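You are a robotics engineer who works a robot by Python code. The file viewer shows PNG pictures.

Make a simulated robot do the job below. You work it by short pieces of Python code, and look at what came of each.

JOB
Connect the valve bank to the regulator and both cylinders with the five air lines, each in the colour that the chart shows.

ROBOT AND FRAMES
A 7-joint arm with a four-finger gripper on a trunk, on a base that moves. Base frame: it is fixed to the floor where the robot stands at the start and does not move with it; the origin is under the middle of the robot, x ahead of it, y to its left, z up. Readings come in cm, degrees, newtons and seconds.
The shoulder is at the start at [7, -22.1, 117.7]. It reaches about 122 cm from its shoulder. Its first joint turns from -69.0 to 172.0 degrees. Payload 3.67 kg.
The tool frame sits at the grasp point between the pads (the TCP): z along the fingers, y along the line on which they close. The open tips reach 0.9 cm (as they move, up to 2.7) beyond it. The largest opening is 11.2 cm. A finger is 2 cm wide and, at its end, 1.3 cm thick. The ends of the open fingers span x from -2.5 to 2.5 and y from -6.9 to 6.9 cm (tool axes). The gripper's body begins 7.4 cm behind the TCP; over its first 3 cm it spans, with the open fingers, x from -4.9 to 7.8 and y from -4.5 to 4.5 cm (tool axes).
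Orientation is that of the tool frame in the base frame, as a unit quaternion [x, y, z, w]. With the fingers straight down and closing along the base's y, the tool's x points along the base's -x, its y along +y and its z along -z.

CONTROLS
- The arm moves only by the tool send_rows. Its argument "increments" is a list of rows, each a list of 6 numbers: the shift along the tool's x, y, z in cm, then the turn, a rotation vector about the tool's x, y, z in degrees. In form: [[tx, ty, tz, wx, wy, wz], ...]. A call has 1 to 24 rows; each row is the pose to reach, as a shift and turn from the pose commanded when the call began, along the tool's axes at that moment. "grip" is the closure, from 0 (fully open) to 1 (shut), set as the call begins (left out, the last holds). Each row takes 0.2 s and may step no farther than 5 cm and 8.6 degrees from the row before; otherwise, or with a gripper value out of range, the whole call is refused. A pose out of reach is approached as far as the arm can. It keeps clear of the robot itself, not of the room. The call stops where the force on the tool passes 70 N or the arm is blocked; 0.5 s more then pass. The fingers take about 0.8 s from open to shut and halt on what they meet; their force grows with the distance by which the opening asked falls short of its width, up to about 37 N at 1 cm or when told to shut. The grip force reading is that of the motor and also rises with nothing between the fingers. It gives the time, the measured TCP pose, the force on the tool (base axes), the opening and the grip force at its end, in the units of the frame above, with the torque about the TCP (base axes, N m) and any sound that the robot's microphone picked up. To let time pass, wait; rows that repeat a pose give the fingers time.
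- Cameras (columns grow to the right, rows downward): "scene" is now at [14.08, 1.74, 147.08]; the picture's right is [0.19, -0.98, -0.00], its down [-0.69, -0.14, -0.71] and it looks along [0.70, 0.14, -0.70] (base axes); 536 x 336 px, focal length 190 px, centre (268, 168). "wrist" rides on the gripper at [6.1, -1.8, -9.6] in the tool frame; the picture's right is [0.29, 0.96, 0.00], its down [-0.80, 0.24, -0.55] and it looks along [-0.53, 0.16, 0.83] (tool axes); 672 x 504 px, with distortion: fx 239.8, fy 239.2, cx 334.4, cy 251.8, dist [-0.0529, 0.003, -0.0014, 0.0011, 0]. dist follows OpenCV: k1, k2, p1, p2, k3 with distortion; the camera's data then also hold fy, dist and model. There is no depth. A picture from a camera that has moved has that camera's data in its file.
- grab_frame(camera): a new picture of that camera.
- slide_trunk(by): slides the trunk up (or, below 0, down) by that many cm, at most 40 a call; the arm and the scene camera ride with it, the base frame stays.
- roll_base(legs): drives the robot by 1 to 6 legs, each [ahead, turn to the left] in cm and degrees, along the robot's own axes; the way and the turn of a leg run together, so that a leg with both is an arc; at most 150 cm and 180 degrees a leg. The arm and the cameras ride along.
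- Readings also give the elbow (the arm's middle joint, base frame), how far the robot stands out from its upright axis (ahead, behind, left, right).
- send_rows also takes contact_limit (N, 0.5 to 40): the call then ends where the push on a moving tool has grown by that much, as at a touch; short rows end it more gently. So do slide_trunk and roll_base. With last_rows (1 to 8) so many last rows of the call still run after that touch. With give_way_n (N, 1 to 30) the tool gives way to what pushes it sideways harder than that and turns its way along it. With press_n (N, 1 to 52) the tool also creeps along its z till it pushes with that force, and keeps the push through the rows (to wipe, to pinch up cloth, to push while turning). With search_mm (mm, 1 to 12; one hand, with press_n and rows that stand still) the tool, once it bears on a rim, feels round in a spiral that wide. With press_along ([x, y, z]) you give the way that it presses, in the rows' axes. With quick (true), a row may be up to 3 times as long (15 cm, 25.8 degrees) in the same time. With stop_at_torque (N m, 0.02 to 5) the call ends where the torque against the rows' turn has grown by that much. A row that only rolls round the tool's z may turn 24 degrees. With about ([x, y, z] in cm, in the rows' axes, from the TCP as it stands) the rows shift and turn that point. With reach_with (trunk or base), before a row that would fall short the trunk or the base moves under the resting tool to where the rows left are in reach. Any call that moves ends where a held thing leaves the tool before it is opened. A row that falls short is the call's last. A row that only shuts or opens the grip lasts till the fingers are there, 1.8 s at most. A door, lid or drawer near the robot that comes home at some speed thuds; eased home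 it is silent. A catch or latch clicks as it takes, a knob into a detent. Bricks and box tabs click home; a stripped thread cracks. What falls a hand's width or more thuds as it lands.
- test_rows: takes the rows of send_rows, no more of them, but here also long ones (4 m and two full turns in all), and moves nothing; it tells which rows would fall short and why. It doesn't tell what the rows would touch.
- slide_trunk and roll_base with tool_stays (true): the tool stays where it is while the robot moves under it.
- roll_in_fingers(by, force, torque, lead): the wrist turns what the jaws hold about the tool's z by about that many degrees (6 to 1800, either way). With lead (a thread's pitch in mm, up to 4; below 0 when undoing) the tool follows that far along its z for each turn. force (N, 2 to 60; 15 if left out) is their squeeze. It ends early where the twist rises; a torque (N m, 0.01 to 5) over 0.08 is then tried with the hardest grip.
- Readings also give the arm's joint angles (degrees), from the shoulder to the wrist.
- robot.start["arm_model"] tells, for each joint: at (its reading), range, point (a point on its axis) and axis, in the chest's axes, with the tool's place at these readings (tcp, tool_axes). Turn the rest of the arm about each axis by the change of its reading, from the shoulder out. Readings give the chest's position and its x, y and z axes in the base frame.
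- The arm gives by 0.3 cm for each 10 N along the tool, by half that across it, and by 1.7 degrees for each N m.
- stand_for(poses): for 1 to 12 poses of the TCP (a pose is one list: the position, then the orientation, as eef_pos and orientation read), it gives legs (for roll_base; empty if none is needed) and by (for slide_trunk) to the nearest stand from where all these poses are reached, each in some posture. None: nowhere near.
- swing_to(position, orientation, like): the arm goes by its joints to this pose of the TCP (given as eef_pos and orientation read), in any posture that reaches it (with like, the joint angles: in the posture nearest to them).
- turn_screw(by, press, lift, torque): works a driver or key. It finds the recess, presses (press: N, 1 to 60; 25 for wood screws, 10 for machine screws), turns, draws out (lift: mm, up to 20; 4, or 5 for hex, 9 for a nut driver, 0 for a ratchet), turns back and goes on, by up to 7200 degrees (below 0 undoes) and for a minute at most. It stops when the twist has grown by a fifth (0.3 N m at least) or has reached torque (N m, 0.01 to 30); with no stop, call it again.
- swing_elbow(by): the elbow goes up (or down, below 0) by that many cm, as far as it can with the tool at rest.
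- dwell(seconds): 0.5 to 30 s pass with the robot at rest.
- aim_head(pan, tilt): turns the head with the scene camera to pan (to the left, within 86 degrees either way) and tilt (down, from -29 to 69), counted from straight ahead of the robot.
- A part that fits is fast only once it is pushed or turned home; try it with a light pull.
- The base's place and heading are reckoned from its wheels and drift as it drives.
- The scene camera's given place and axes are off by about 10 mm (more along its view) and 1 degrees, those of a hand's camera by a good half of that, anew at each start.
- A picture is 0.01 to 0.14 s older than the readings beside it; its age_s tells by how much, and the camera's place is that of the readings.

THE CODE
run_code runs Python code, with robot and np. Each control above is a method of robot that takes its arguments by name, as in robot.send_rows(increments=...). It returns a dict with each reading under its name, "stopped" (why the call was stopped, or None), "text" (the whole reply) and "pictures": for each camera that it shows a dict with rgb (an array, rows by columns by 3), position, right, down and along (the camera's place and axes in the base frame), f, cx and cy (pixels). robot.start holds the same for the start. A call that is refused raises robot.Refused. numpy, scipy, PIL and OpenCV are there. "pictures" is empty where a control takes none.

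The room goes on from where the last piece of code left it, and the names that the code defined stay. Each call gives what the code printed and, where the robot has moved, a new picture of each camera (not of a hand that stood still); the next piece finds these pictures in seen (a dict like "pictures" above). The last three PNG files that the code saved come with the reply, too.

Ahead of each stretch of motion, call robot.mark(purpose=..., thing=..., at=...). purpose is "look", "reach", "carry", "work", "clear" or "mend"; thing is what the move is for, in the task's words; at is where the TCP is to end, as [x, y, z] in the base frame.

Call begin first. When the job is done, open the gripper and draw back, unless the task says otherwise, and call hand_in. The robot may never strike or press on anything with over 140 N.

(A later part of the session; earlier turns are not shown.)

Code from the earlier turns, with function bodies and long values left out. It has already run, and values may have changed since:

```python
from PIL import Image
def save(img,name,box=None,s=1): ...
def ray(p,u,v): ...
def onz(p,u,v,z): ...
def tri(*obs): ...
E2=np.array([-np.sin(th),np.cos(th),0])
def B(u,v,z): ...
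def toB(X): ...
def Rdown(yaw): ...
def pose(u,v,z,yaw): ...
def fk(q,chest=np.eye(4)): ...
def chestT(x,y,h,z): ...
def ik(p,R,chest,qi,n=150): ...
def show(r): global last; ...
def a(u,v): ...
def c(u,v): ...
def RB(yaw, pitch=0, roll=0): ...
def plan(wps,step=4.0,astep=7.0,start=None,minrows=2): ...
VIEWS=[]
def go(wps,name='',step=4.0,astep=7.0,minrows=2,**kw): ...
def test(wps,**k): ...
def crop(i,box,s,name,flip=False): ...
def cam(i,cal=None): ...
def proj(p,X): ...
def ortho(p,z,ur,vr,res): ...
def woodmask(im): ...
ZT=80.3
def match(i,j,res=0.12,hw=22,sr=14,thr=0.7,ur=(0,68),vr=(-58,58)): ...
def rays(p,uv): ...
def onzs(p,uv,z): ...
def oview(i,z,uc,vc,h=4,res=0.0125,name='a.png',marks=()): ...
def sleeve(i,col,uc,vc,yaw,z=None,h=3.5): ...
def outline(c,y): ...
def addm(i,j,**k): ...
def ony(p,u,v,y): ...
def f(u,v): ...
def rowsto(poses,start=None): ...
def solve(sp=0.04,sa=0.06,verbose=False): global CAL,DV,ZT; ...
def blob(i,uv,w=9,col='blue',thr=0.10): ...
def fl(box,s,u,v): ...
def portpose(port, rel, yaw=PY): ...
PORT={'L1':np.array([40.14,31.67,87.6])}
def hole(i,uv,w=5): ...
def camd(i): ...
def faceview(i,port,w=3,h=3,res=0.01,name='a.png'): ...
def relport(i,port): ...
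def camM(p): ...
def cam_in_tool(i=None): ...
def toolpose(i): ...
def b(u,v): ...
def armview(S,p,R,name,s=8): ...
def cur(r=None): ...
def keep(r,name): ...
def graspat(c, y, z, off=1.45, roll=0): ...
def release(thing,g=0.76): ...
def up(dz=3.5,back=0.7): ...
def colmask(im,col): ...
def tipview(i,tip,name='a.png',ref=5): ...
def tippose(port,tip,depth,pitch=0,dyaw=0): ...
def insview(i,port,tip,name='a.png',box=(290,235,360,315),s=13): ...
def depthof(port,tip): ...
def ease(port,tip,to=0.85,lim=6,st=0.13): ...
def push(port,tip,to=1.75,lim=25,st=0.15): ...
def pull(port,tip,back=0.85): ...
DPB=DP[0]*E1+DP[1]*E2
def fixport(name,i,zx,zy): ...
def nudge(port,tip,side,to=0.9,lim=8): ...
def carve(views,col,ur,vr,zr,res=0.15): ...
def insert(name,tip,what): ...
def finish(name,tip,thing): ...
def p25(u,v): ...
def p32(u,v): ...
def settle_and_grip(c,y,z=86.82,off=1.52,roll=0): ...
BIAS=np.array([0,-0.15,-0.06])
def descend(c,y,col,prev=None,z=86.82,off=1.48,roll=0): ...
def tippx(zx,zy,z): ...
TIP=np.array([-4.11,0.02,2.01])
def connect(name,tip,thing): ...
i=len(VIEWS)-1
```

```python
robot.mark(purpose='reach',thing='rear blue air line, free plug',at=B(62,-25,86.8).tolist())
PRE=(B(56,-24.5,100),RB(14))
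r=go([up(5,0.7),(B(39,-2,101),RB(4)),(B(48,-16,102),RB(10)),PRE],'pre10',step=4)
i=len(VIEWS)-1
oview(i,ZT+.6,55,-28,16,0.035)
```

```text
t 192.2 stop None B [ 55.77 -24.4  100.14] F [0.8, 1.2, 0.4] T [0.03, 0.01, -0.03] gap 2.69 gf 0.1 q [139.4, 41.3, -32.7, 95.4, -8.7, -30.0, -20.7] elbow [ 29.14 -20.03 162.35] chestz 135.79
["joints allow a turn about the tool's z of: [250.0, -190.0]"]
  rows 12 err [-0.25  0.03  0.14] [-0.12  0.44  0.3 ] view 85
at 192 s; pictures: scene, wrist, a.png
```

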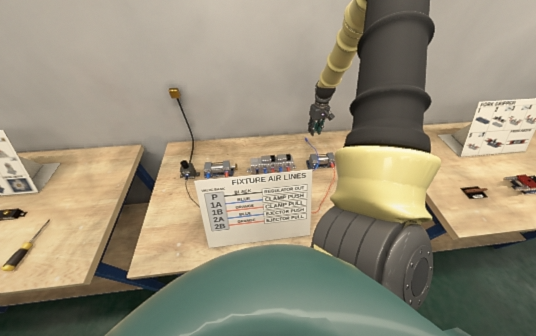

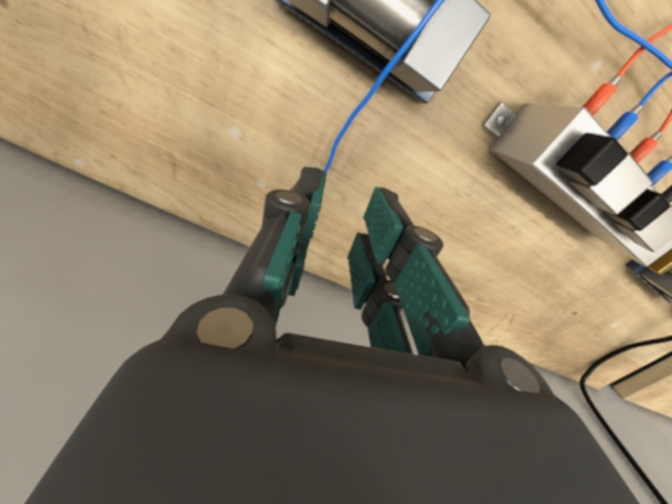

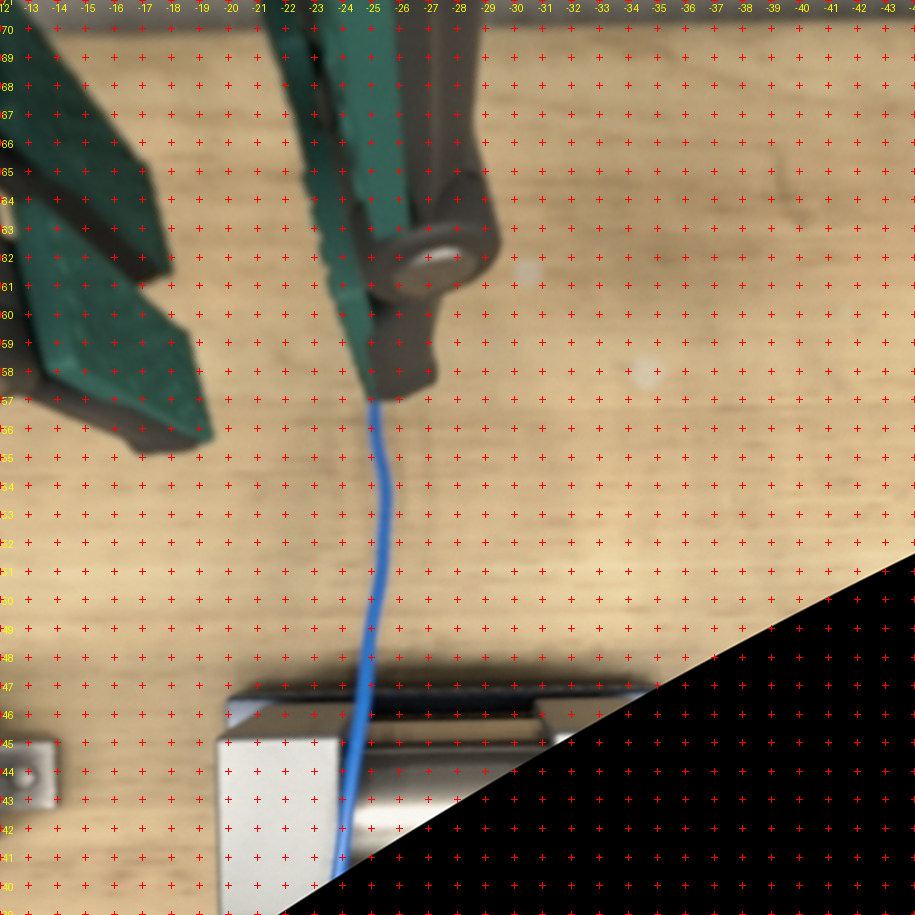

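```python
c10=np.array([63.6,-24.9]);y10=8
PRE=graspat(c10,y10,91.5)
test([PRE,graspat(c10,y10,86.8)])
r=go([PRE],'pre10b',step=2.5)
i=len(VIEWS)-1
addm(85,i,thr=0.8,res=0.06,ur=(47,69),vr=(-50,0));addm(50,85,thr=0.8,res=0.08,ur=(47,69),vr=(-50,0));addm(80,84,thr=0.8,res=0.06,ur=(22,42),vr=(-25,25));solve(0.04,0.07);CT=cam_in_tool()
c10,y10=sleeve(i,'blue',63.8,-24.5,y10,z=ZT+.8)
oview(i,ZT+.8,c10[0],c10[1],5,marks=outline(c10,y10));crop(i,(300,160,380,270),9,'b.png')
```

```text
5 every row is in reach
t 194.5 stop None B [ 61.99 -25.16  91.48] F [0.0, 0.0, -0.1] T [0.02, 0.0, -0.01] gap 2.69 gf 0.1 q [124.5, 46.2, -23.2, 81.4, -5.9, -31.6, -17.5] elbow [ 33.68 -19.82 152.56] chestz 135.68
["joints allow a turn about the tool's z of: [230.0, -190.0]"]
  rows 6 err [-0.15 -0.1  -0.02] [ 0.14 -0.09 -0.27] view 86
(85, 86) 153
(50, 85) 12
(80, 84) 60
CAL [-0.21  0.4  -0.55 -0.46 -0.02  0.37] ZT 84.073 sd [0.02 0.03 0.03 0.02 0.02 0.03 0.03] n 2734 rms px 0.163
sleeve [ 63.8  -24.43] yaw 10.5 len 2.85 wid 1.22
at 195 s; pictures: scene, wrist, a.png, b.png
```

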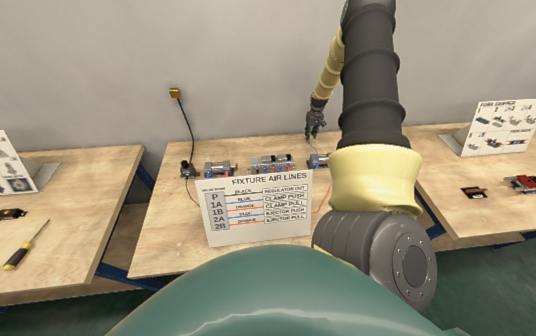

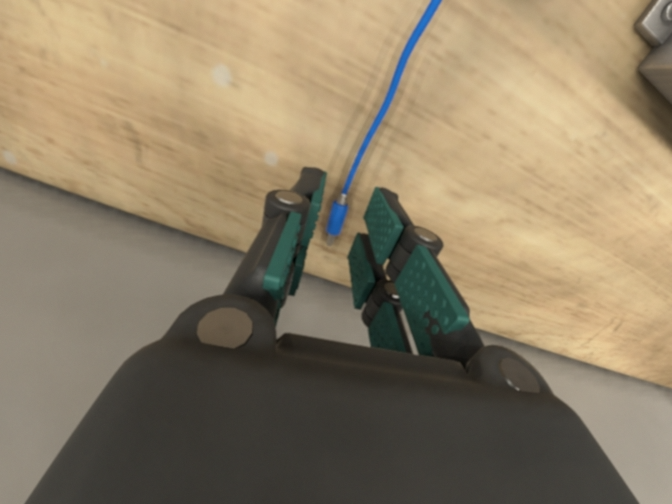

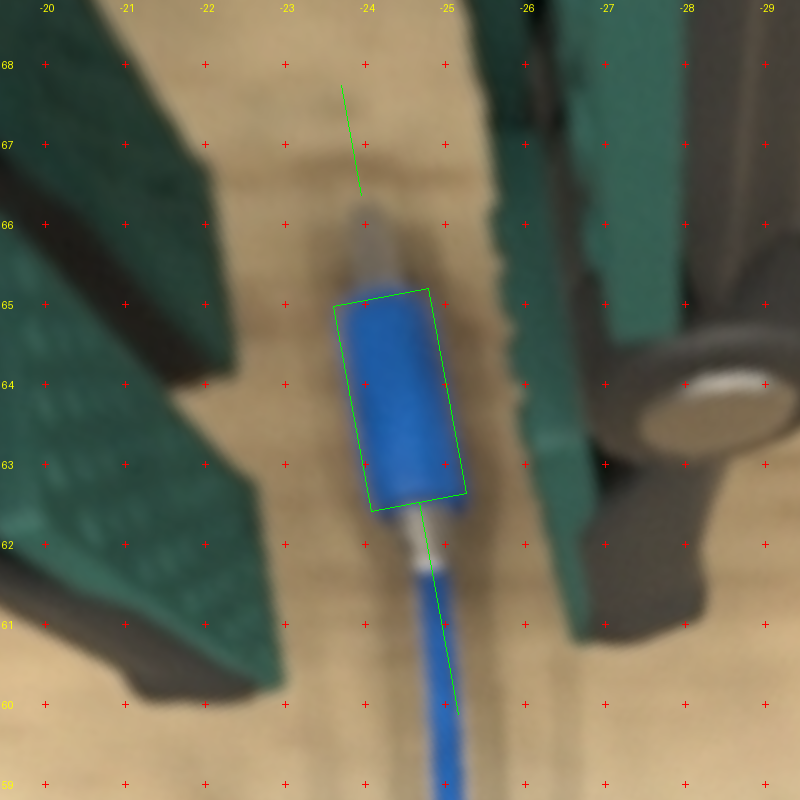

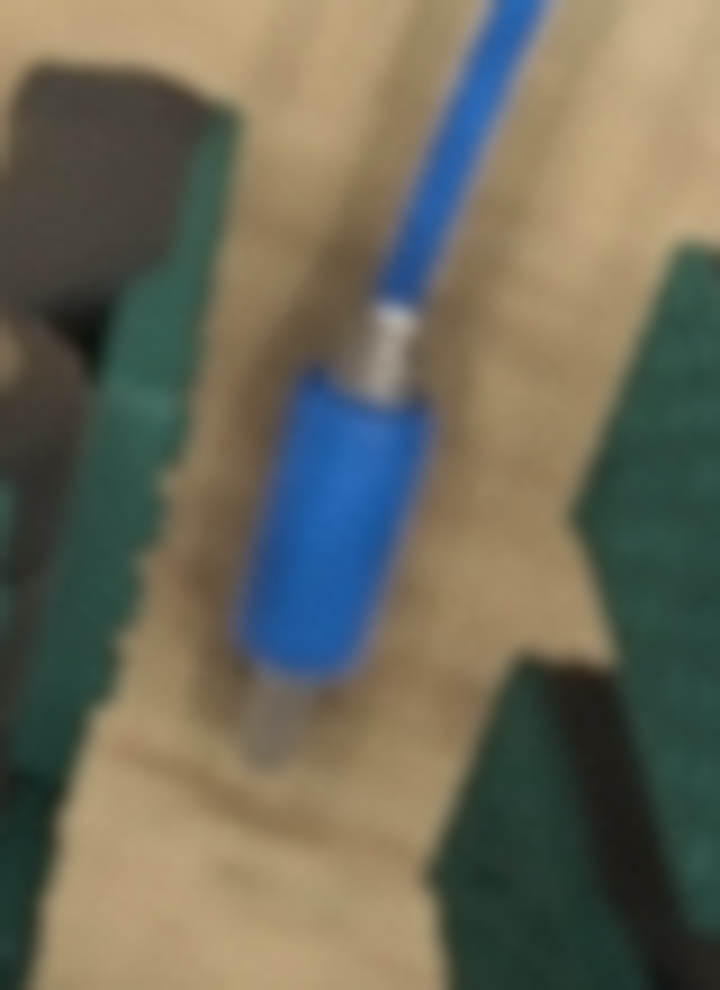

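```python
bx=(0,280,110,370)
def q86(u,v): return (camd(86),300+u/9-.5,160+v/9-.5)
for n,x,y in [('tip',(447,205),(268,748)),('ferrule end',(626,398),(400,305)),('sleeve mid',(538,282),(336,530))]:
    X,e=tri((camd(84),*fl(bx,9,*x)),q86(*y));print(n,toB(X),e)
```

```text
tip [ 66.04 -24.04  84.65] [0.08 0.08]
ferrule end [ 61.68 -24.78  84.76] [0.01 0.01]
sleeve mid [ 63.77 -24.35  84.86] [0.07 0.07]
at 195 s; pictures: none, as the robot has not moved
```

```python
y10=10
c10,yn,rel=descend(c10,y10,'blue',prev=PRE,z=86.8,off=1.48)
if abs(rel[1])<0.6 and abs(yn-y10)<7: TIP=settle_and_grip(c10,y10,z=86.8,off=1.48);print(TIP)
```

```text
t 196.9 stop None B [ 62.38 -24.83  86.71] F [-0.3, 0.0, 1.3] T [0.03, -0.08, 0.01] gap 2.69 gf 0.1 q [117.7, 47.8, -18.2, 77.6, -5.9, -30.9, -18.7] elbow [ 34.96 -19.78 148.36] chestz 135.7
["joints allow a turn about the tool's z of: [230.0, -190.0]"]
sleeve [ 63.79 -24.29] yaw 11.7 len 2.73 wid 1.16
TCP [ 62.37 -24.64  86.69] sleeve in tool [-1.47  0.11  2.01]
off by [ 0.02  0.1  -0.11]
t 197.5 stop None B [ 62.33 -24.85  86.69] F [0.5, -0.3, 0.2] T [0.0, 0.02, 0.0] gap 1.2 gf 36.6 q [117.8, 47.7, -18.3, 77.8, -5.9, -30.8, -18.6] elbow [ 34.91 -19.88 148.66] chestz 135.59
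['mean force: [0.3, -0.26, 0.1]', "joints allow a turn about the tool's z of: [230.0, -190.0]"]
TCP [ 62.26 -24.59  86.6 ] sleeve [-1.57  0.04  1.92]
[-4.    0.19  1.92]
at 198 s; pictures: scene, wrist, b.png, a.png
```

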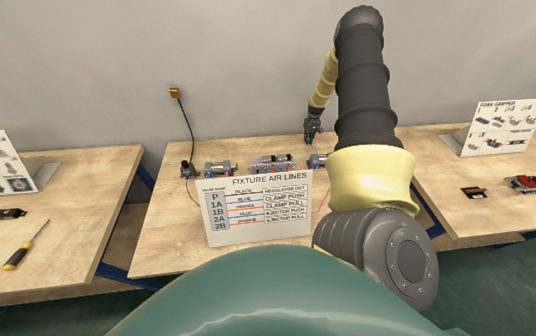

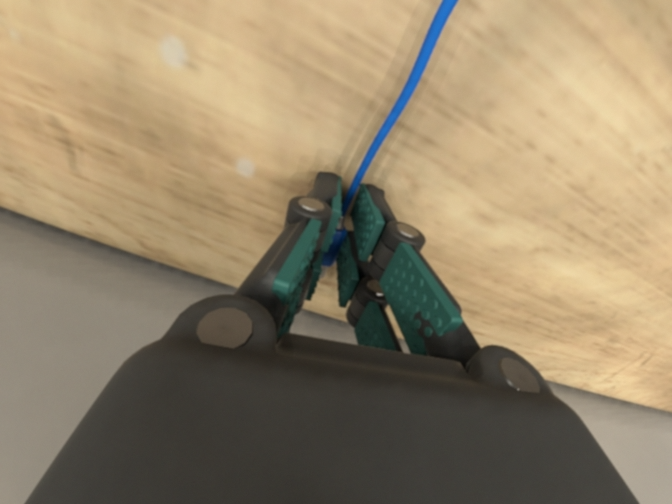

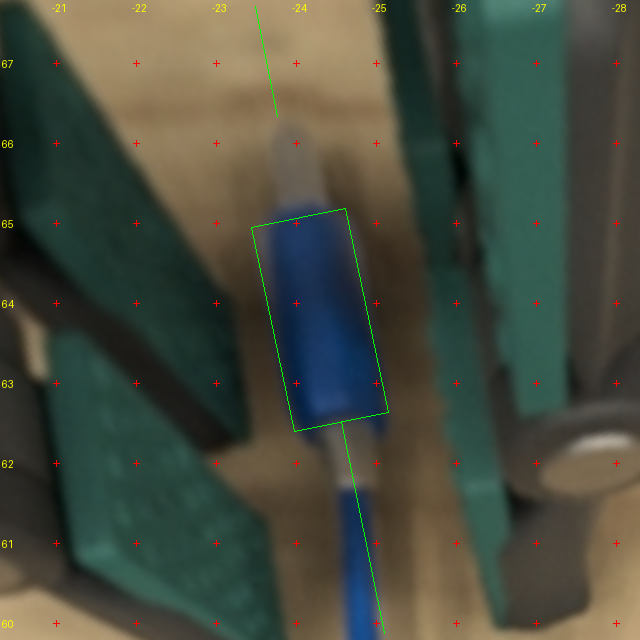

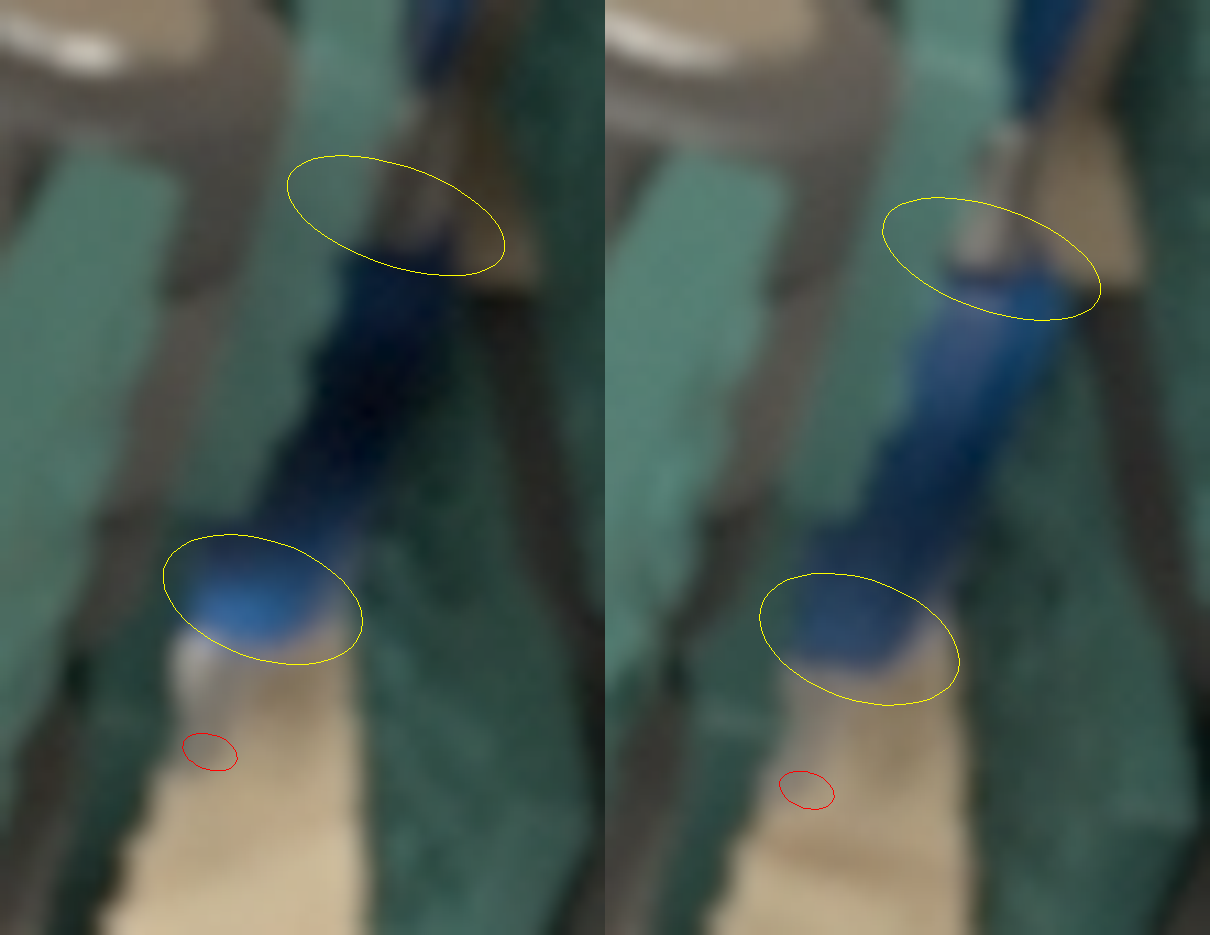

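```python
TIP=np.array([-4.02,0.02,1.97])
h=hole(45,blob(45,(98,243),18));print(toB(onz(camd(45),*h,88.1)),PORT['R1']);PORT['R1']=0.5*(PORT['R1']+toB(onz(camd(45),*h,88.1)))
robot.mark(purpose='carry',thing='blue air line to CLAMP PUSH',at=tippose(PORT['R1'],TIP,1.15)[0].tolist())
r=go([(B(60.5,-24.8,92.5),RB(9)),(B(49,-25.5,108),RB(0)),(B(34,-25.5,110),RB(-10)),(B(31.5,-24,96),RB(-5)),tippose(PORT['R1'],TIP,-1.2)],'R1b',step=3.5,astep=6.5)
i=len(VIEWS)-1;addm(62,i,thr=0.8,res=0.06,ur=(20,42),vr=(-50,0));addm(45,i,thr=0.8,res=0.06,ur=(20,42),vr=(-50,0));solve(0.04,0.07);CT=cam_in_tool();insview(i,PORT['R1'],TIP)
tipview(i,TIP-BIAS,'b.png',ref=i-1)
```

```text
[ 40.74 -23.32  88.1 ] [ 40.64 -23.12  88.1 ]
t 202.1 stop None B [ 35.44 -23.55  90.12] F [-0.2, -0.5, 0.6] T [-0.04, 0.05, 0.02] gap 1.2 gf 36.5 q [137.6, 44.1, -37.0, 119.5, -5.1, -2.2, -15.1] elbow [ 29.84 -21.93 160.  ] chestz 135.67
["joints allow a turn about the tool's z of: [270.0, -230.0]"]
  rows 21 err [ 0.03 -0.21  0.05] [-0.08 -0.24 -0.11] view 89
(62, 89) 119
(45, 89) 39
CAL [-0.21  0.41 -0.55 -0.45 -0.01  0.37] ZT 84.073 sd [0.02 0.03 0.03 0.02 0.02 0.02 0.03] n 2892 rms px 0.165
tip - port: depth -1.29 left -0.21 up 0.02
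at 202 s; pictures: scene, wrist, a.png, b.png
```

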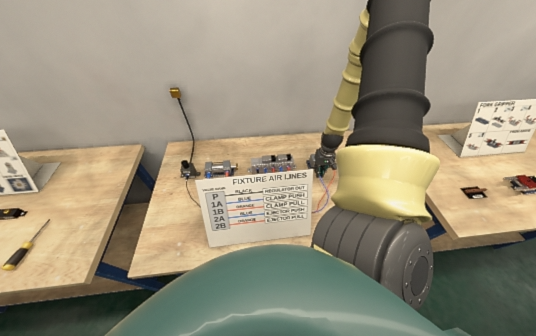

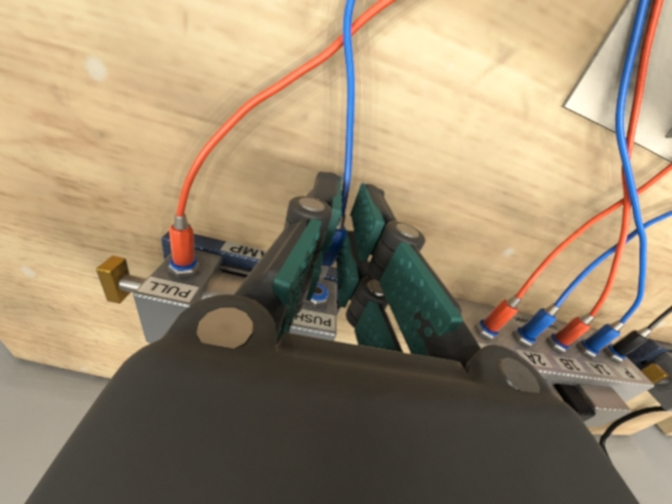

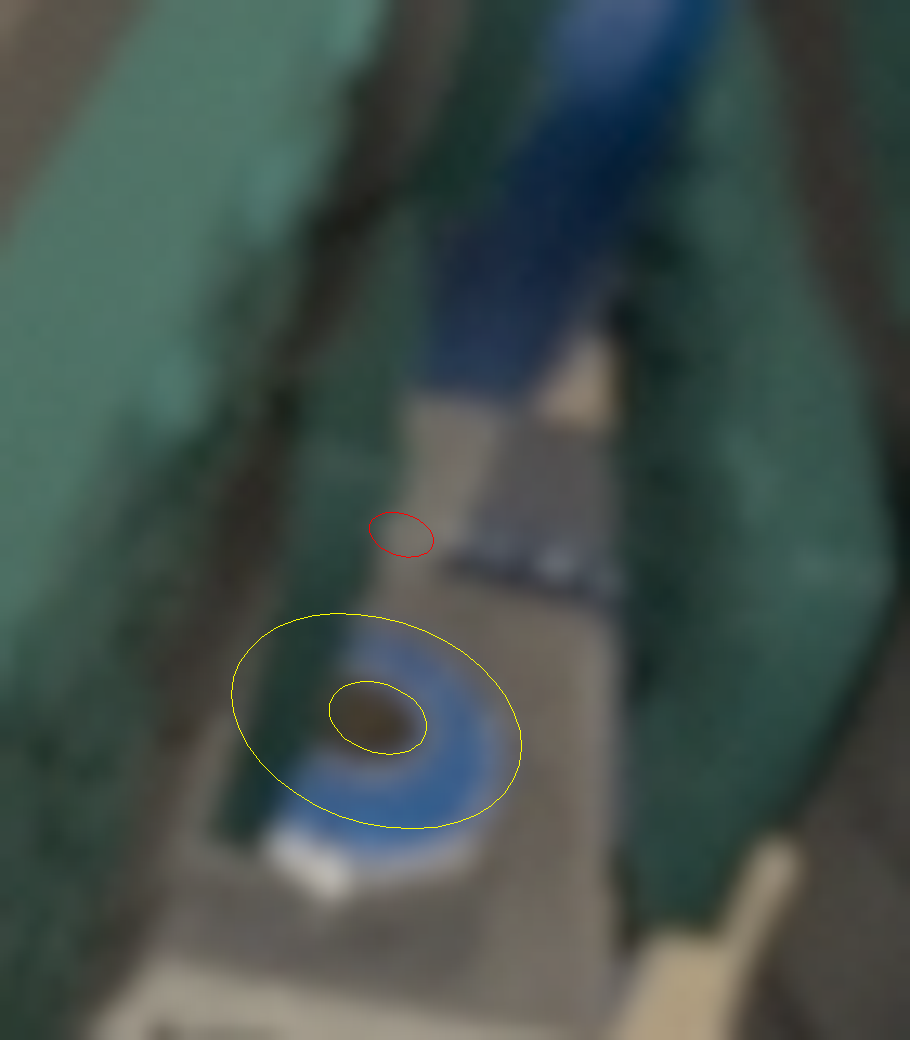

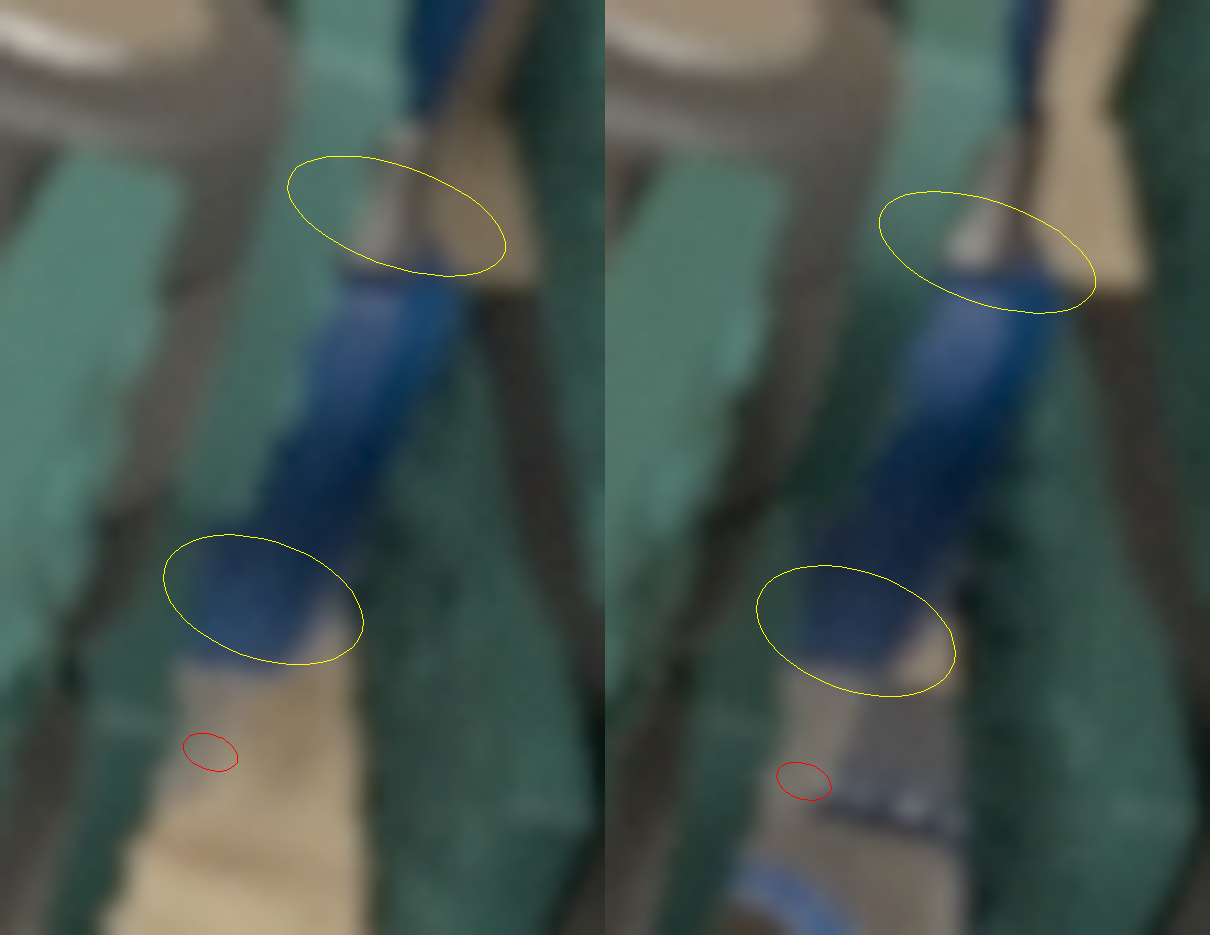

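```python
fixport('R1',89,364,721)
print(connect('R1',TIP,'blue air line in CLAMP PUSH'))
```

```text
[ 40.69 -23.22  88.1 ] -> [ 40.74 -23.29  88.1 ]
t 206.4 stop stopped in row 19: the force on the tool changed by as much as was asked; the commanded pose now lies on the row's line, as far along as the tool got B [ 37.56 -23.6   90.14] F [-1.0, -1.2, -1.2] T [-0.02, 0.07, -0.04] gap 1.2 gf 36.8 q [136.5, 43.9, -35.6, 116.7, -4.7, -4.9, -14.6] elbow [ 30.27 -21.12 159.87] chestz 135.67
["joints allow a turn about the tool's z of: [260.0, -220.0]", "stopped in row 19: the force on the tool changed by as much as was asked; the commanded pose now lies on the row's line, as far along as the tool got"]
tip - port: depth 0.70 left -0.05 up -0.13
t 208.2 stop None B [ 38.03 -23.33  90.17] F [-16.8, -4.2, -1.9] T [-0.1, 0.4, 0.06] gap 1.2 gf 36.2 q [136.1, 43.8, -35.2, 115.6, -4.6, -6.5, -14.4] elbow [ 30.21 -20.99 159.42] chestz 135.6
["joints allow a turn about the tool's z of: [260.0, -220.0]", 'heard: snap']
tip - port: depth 1.44 left -0.02 up 0.02
t 209.1 stop None B [ 38.   -23.31  90.13] F [2.3, -0.3, -1.4] T [-0.09, 0.01, -0.09] gap 1.2 gf 36.8 q [136.3, 43.7, -35.5, 116.4, -4.5, -5.0, -14.4] elbow [ 30.   -21.23 159.82] chestz 135.7
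["joints allow a turn about the tool's z of: [260.0, -220.0]"]
pull 2.1 N depth 1.19
False
at 209 s; pictures: scene, wrist, a.png
```

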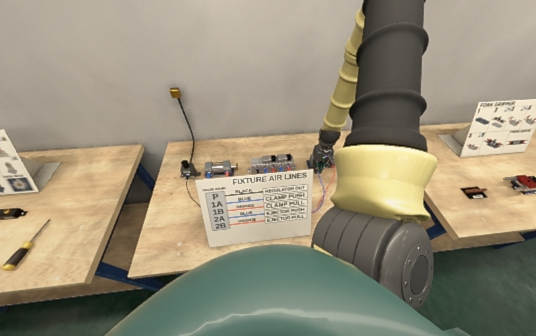

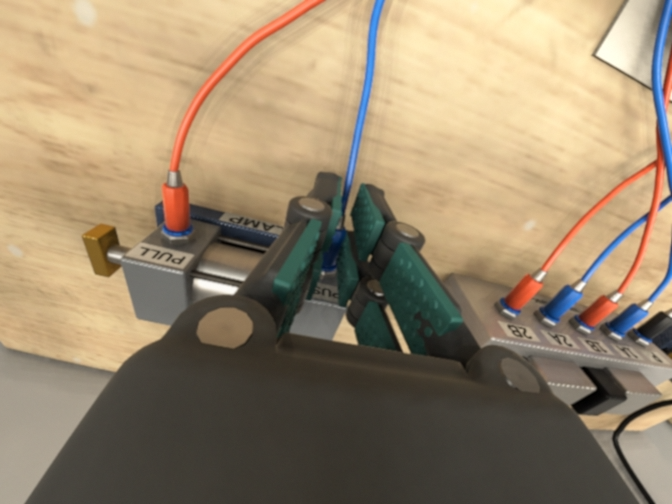

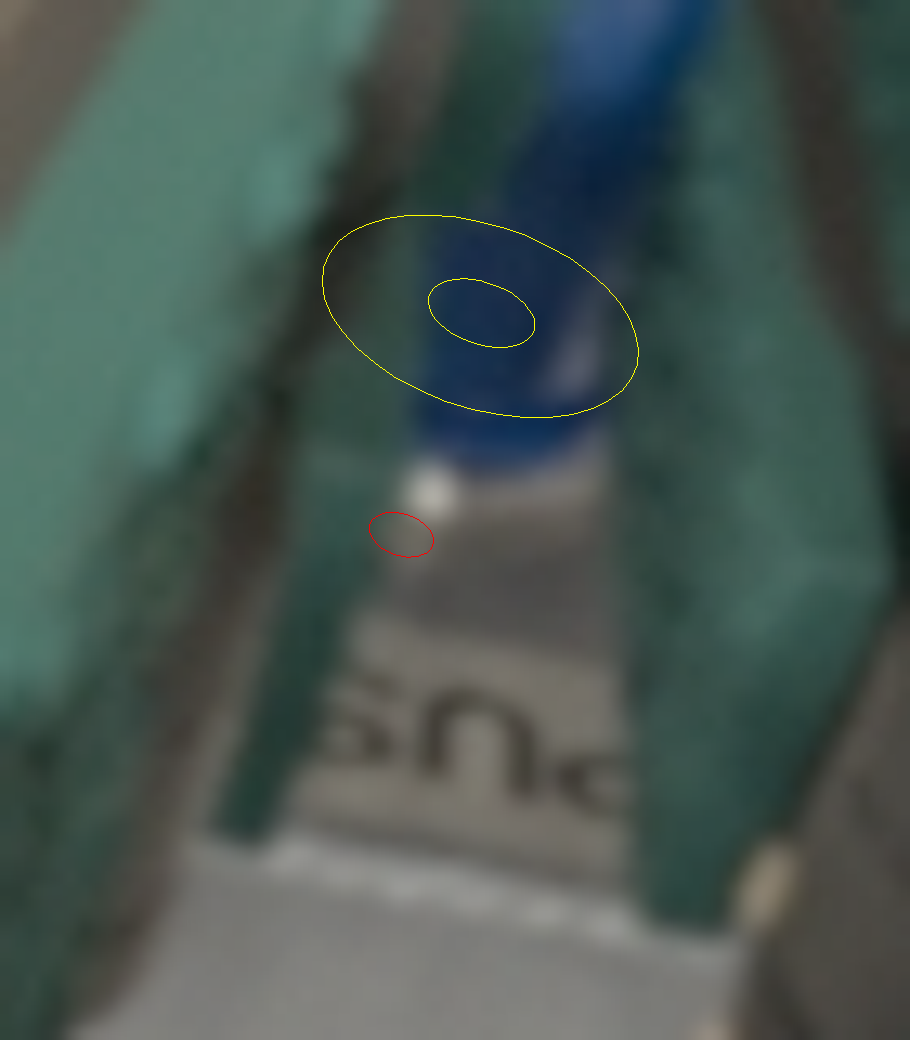

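```python
F=pull(PORT['R1'],TIP,back=0.22)
if F>4:
    i=release('blue air line in CLAMP PUSH');crop(i,(285,200,385,330),5,'b.png',True)
```

```text
t 210.0 stop None B [ 38.04 -23.32  90.05] F [6.8, 1.2, -1.3] T [0.02, -0.07, -0.01] gap 1.2 gf 37.1 q [136.5, 43.8, -35.6, 116.5, -4.6, -4.6, -14.5] elbow [ 30.01 -21.51 159.89] chestz 135.7
["joints allow a turn about the tool's z of: [260.0, -220.0]"]
pull 6.8 N depth 1.37
t 211.5 stop None B [ 38.04 -23.33  90.  ] F [-0.2, 0.5, 0.5] T [-0.02, 0.0, -0.02] gap 2.69 gf 0.0 q [136.5, 44.0, -35.4, 116.3, -4.7, -4.8, -14.6] elbow [ 30.2  -21.53 159.67] chestz 135.7
['mean force: [0.34, 0.83, -0.49]', "joints allow a turn about the tool's z of: [260.0, -220.0]"]
at 212 s; pictures: scene, wrist, b.png
```

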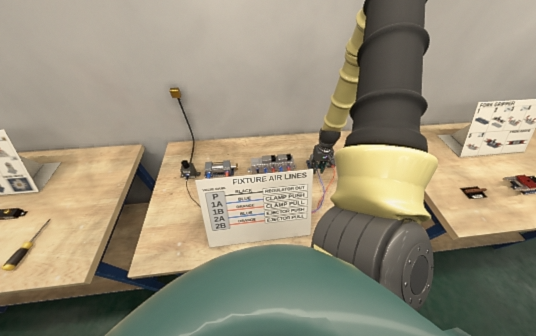

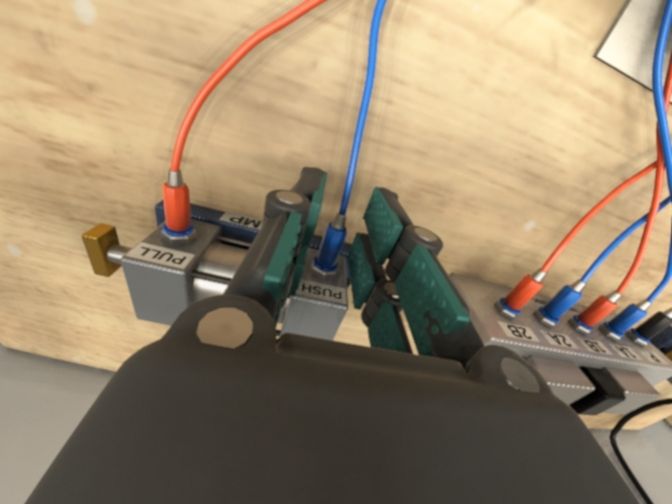

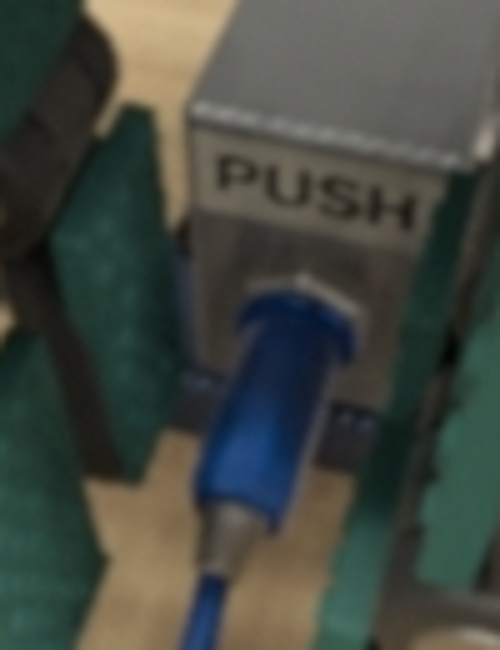

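```python
robot.mark(purpose='clear',thing='connected air lines',at=B(37,-3,126).tolist())
r=go([up(5,0.7),(B(36.5,-18,110),RB(-4)),(B(37,-3,126),RB(-15))],'end',step=4,grip=0)
i=len(VIEWS)-1
crop(i,(40,0,672,330),2,'a.png',True)
im,_,_=ortho(cam(i),ZT+2,(2,52),(-45,55),0.07);Image.fromarray(im).save('b.png')
S=robot.grab_frame(camera='scene')['pictures']['scene'];save(S['rgb'],'c.png',(160,140,350,255),7)
```

```text
t 215.1 stop None B [ 36.62  -3.36 125.76] F [0.4, 0.4, -0.8] T [0.0, -0.02, -0.04] gap 11.13 gf 0.0 q [161.9, 3.7, -34.2, 126.0, 11.9, -37.8, 7.9] elbow [  4.63  -0.16 183.91] chestz 135.68
["joints allow a turn about the tool's z of: [100.0, -200.0]"]
  rows 12 err [-0.27 -0.45 -0.24] [-0.12  0.34 -0.05] view 95
at 215 s; pictures: scene, wrist, a.png, b.png, c.png
```

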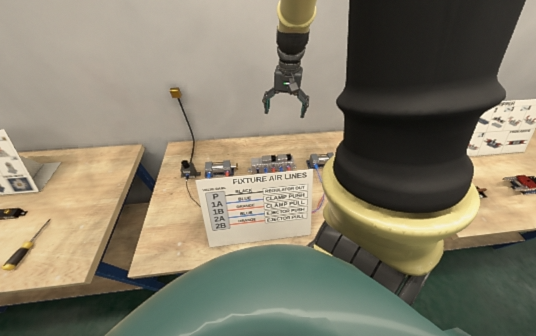

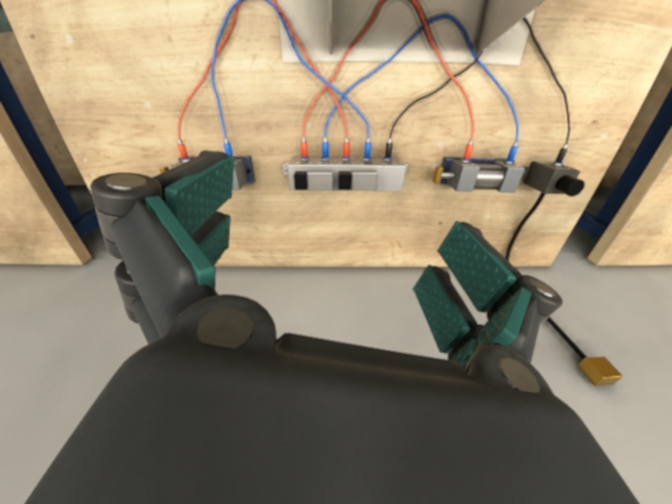

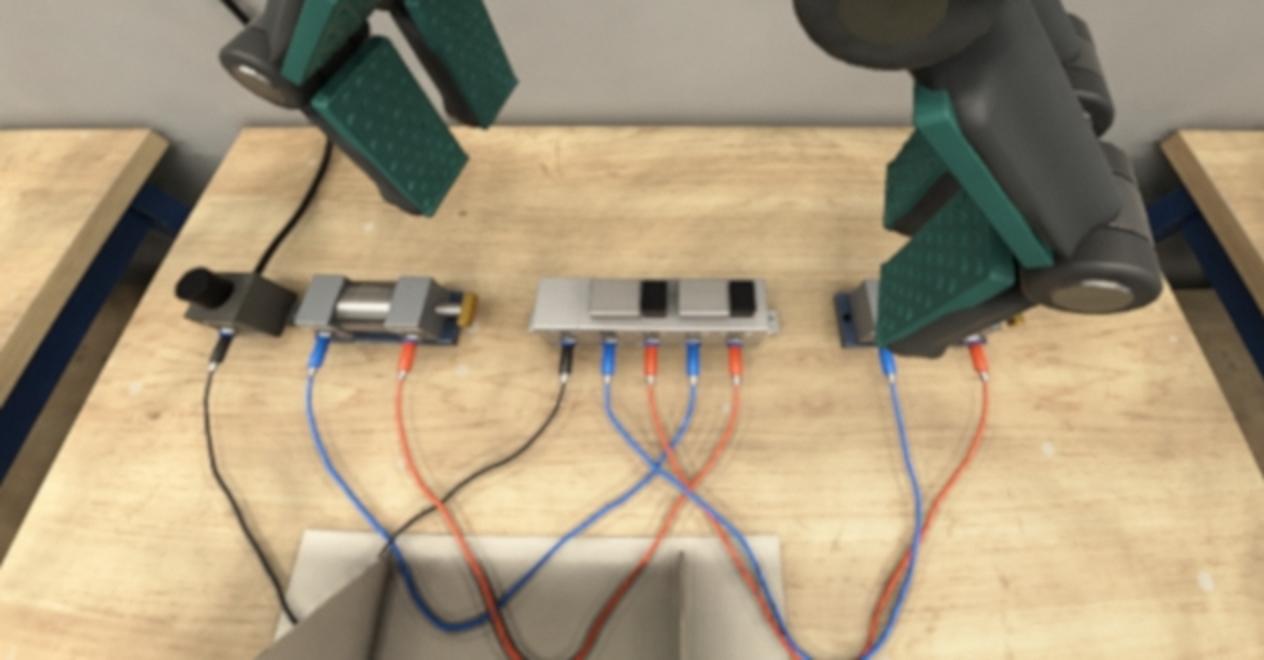

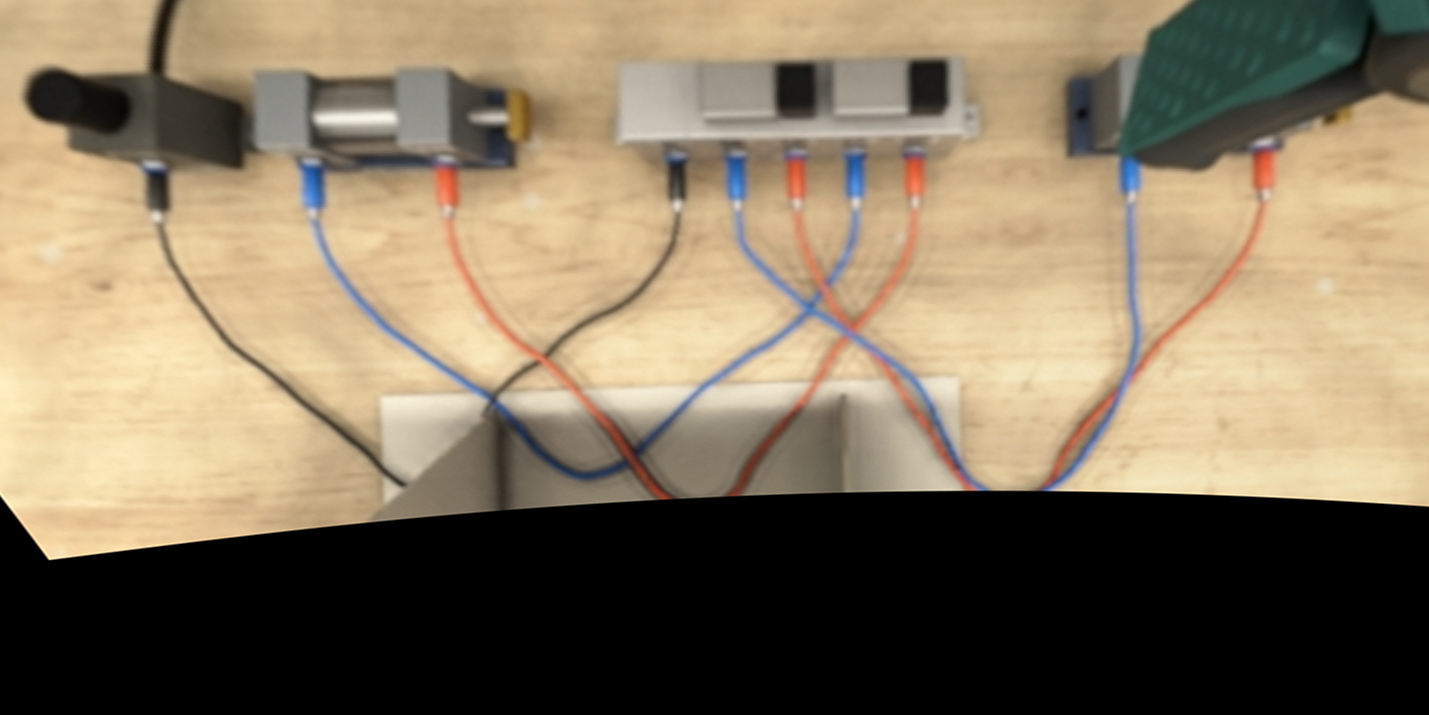

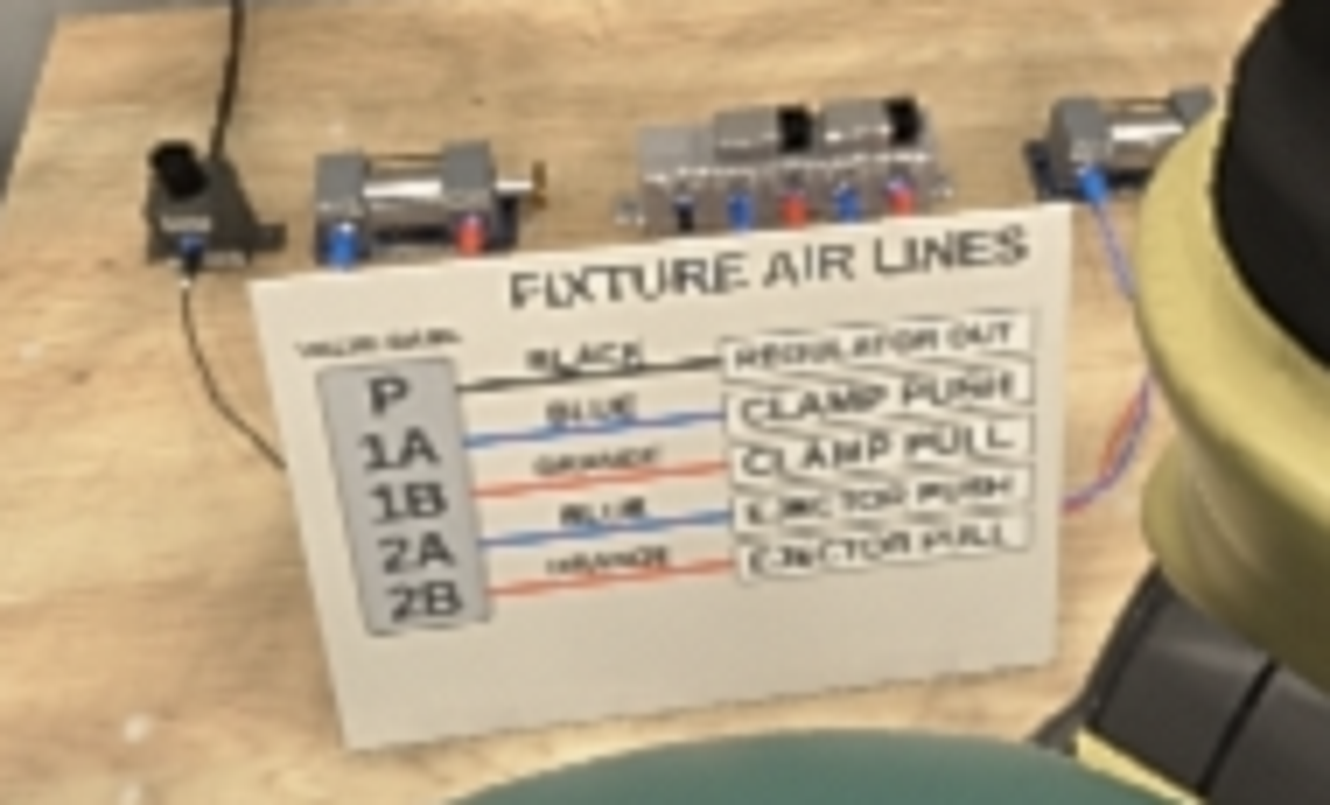

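Request:
hand_in()

```text
Handed in.
```

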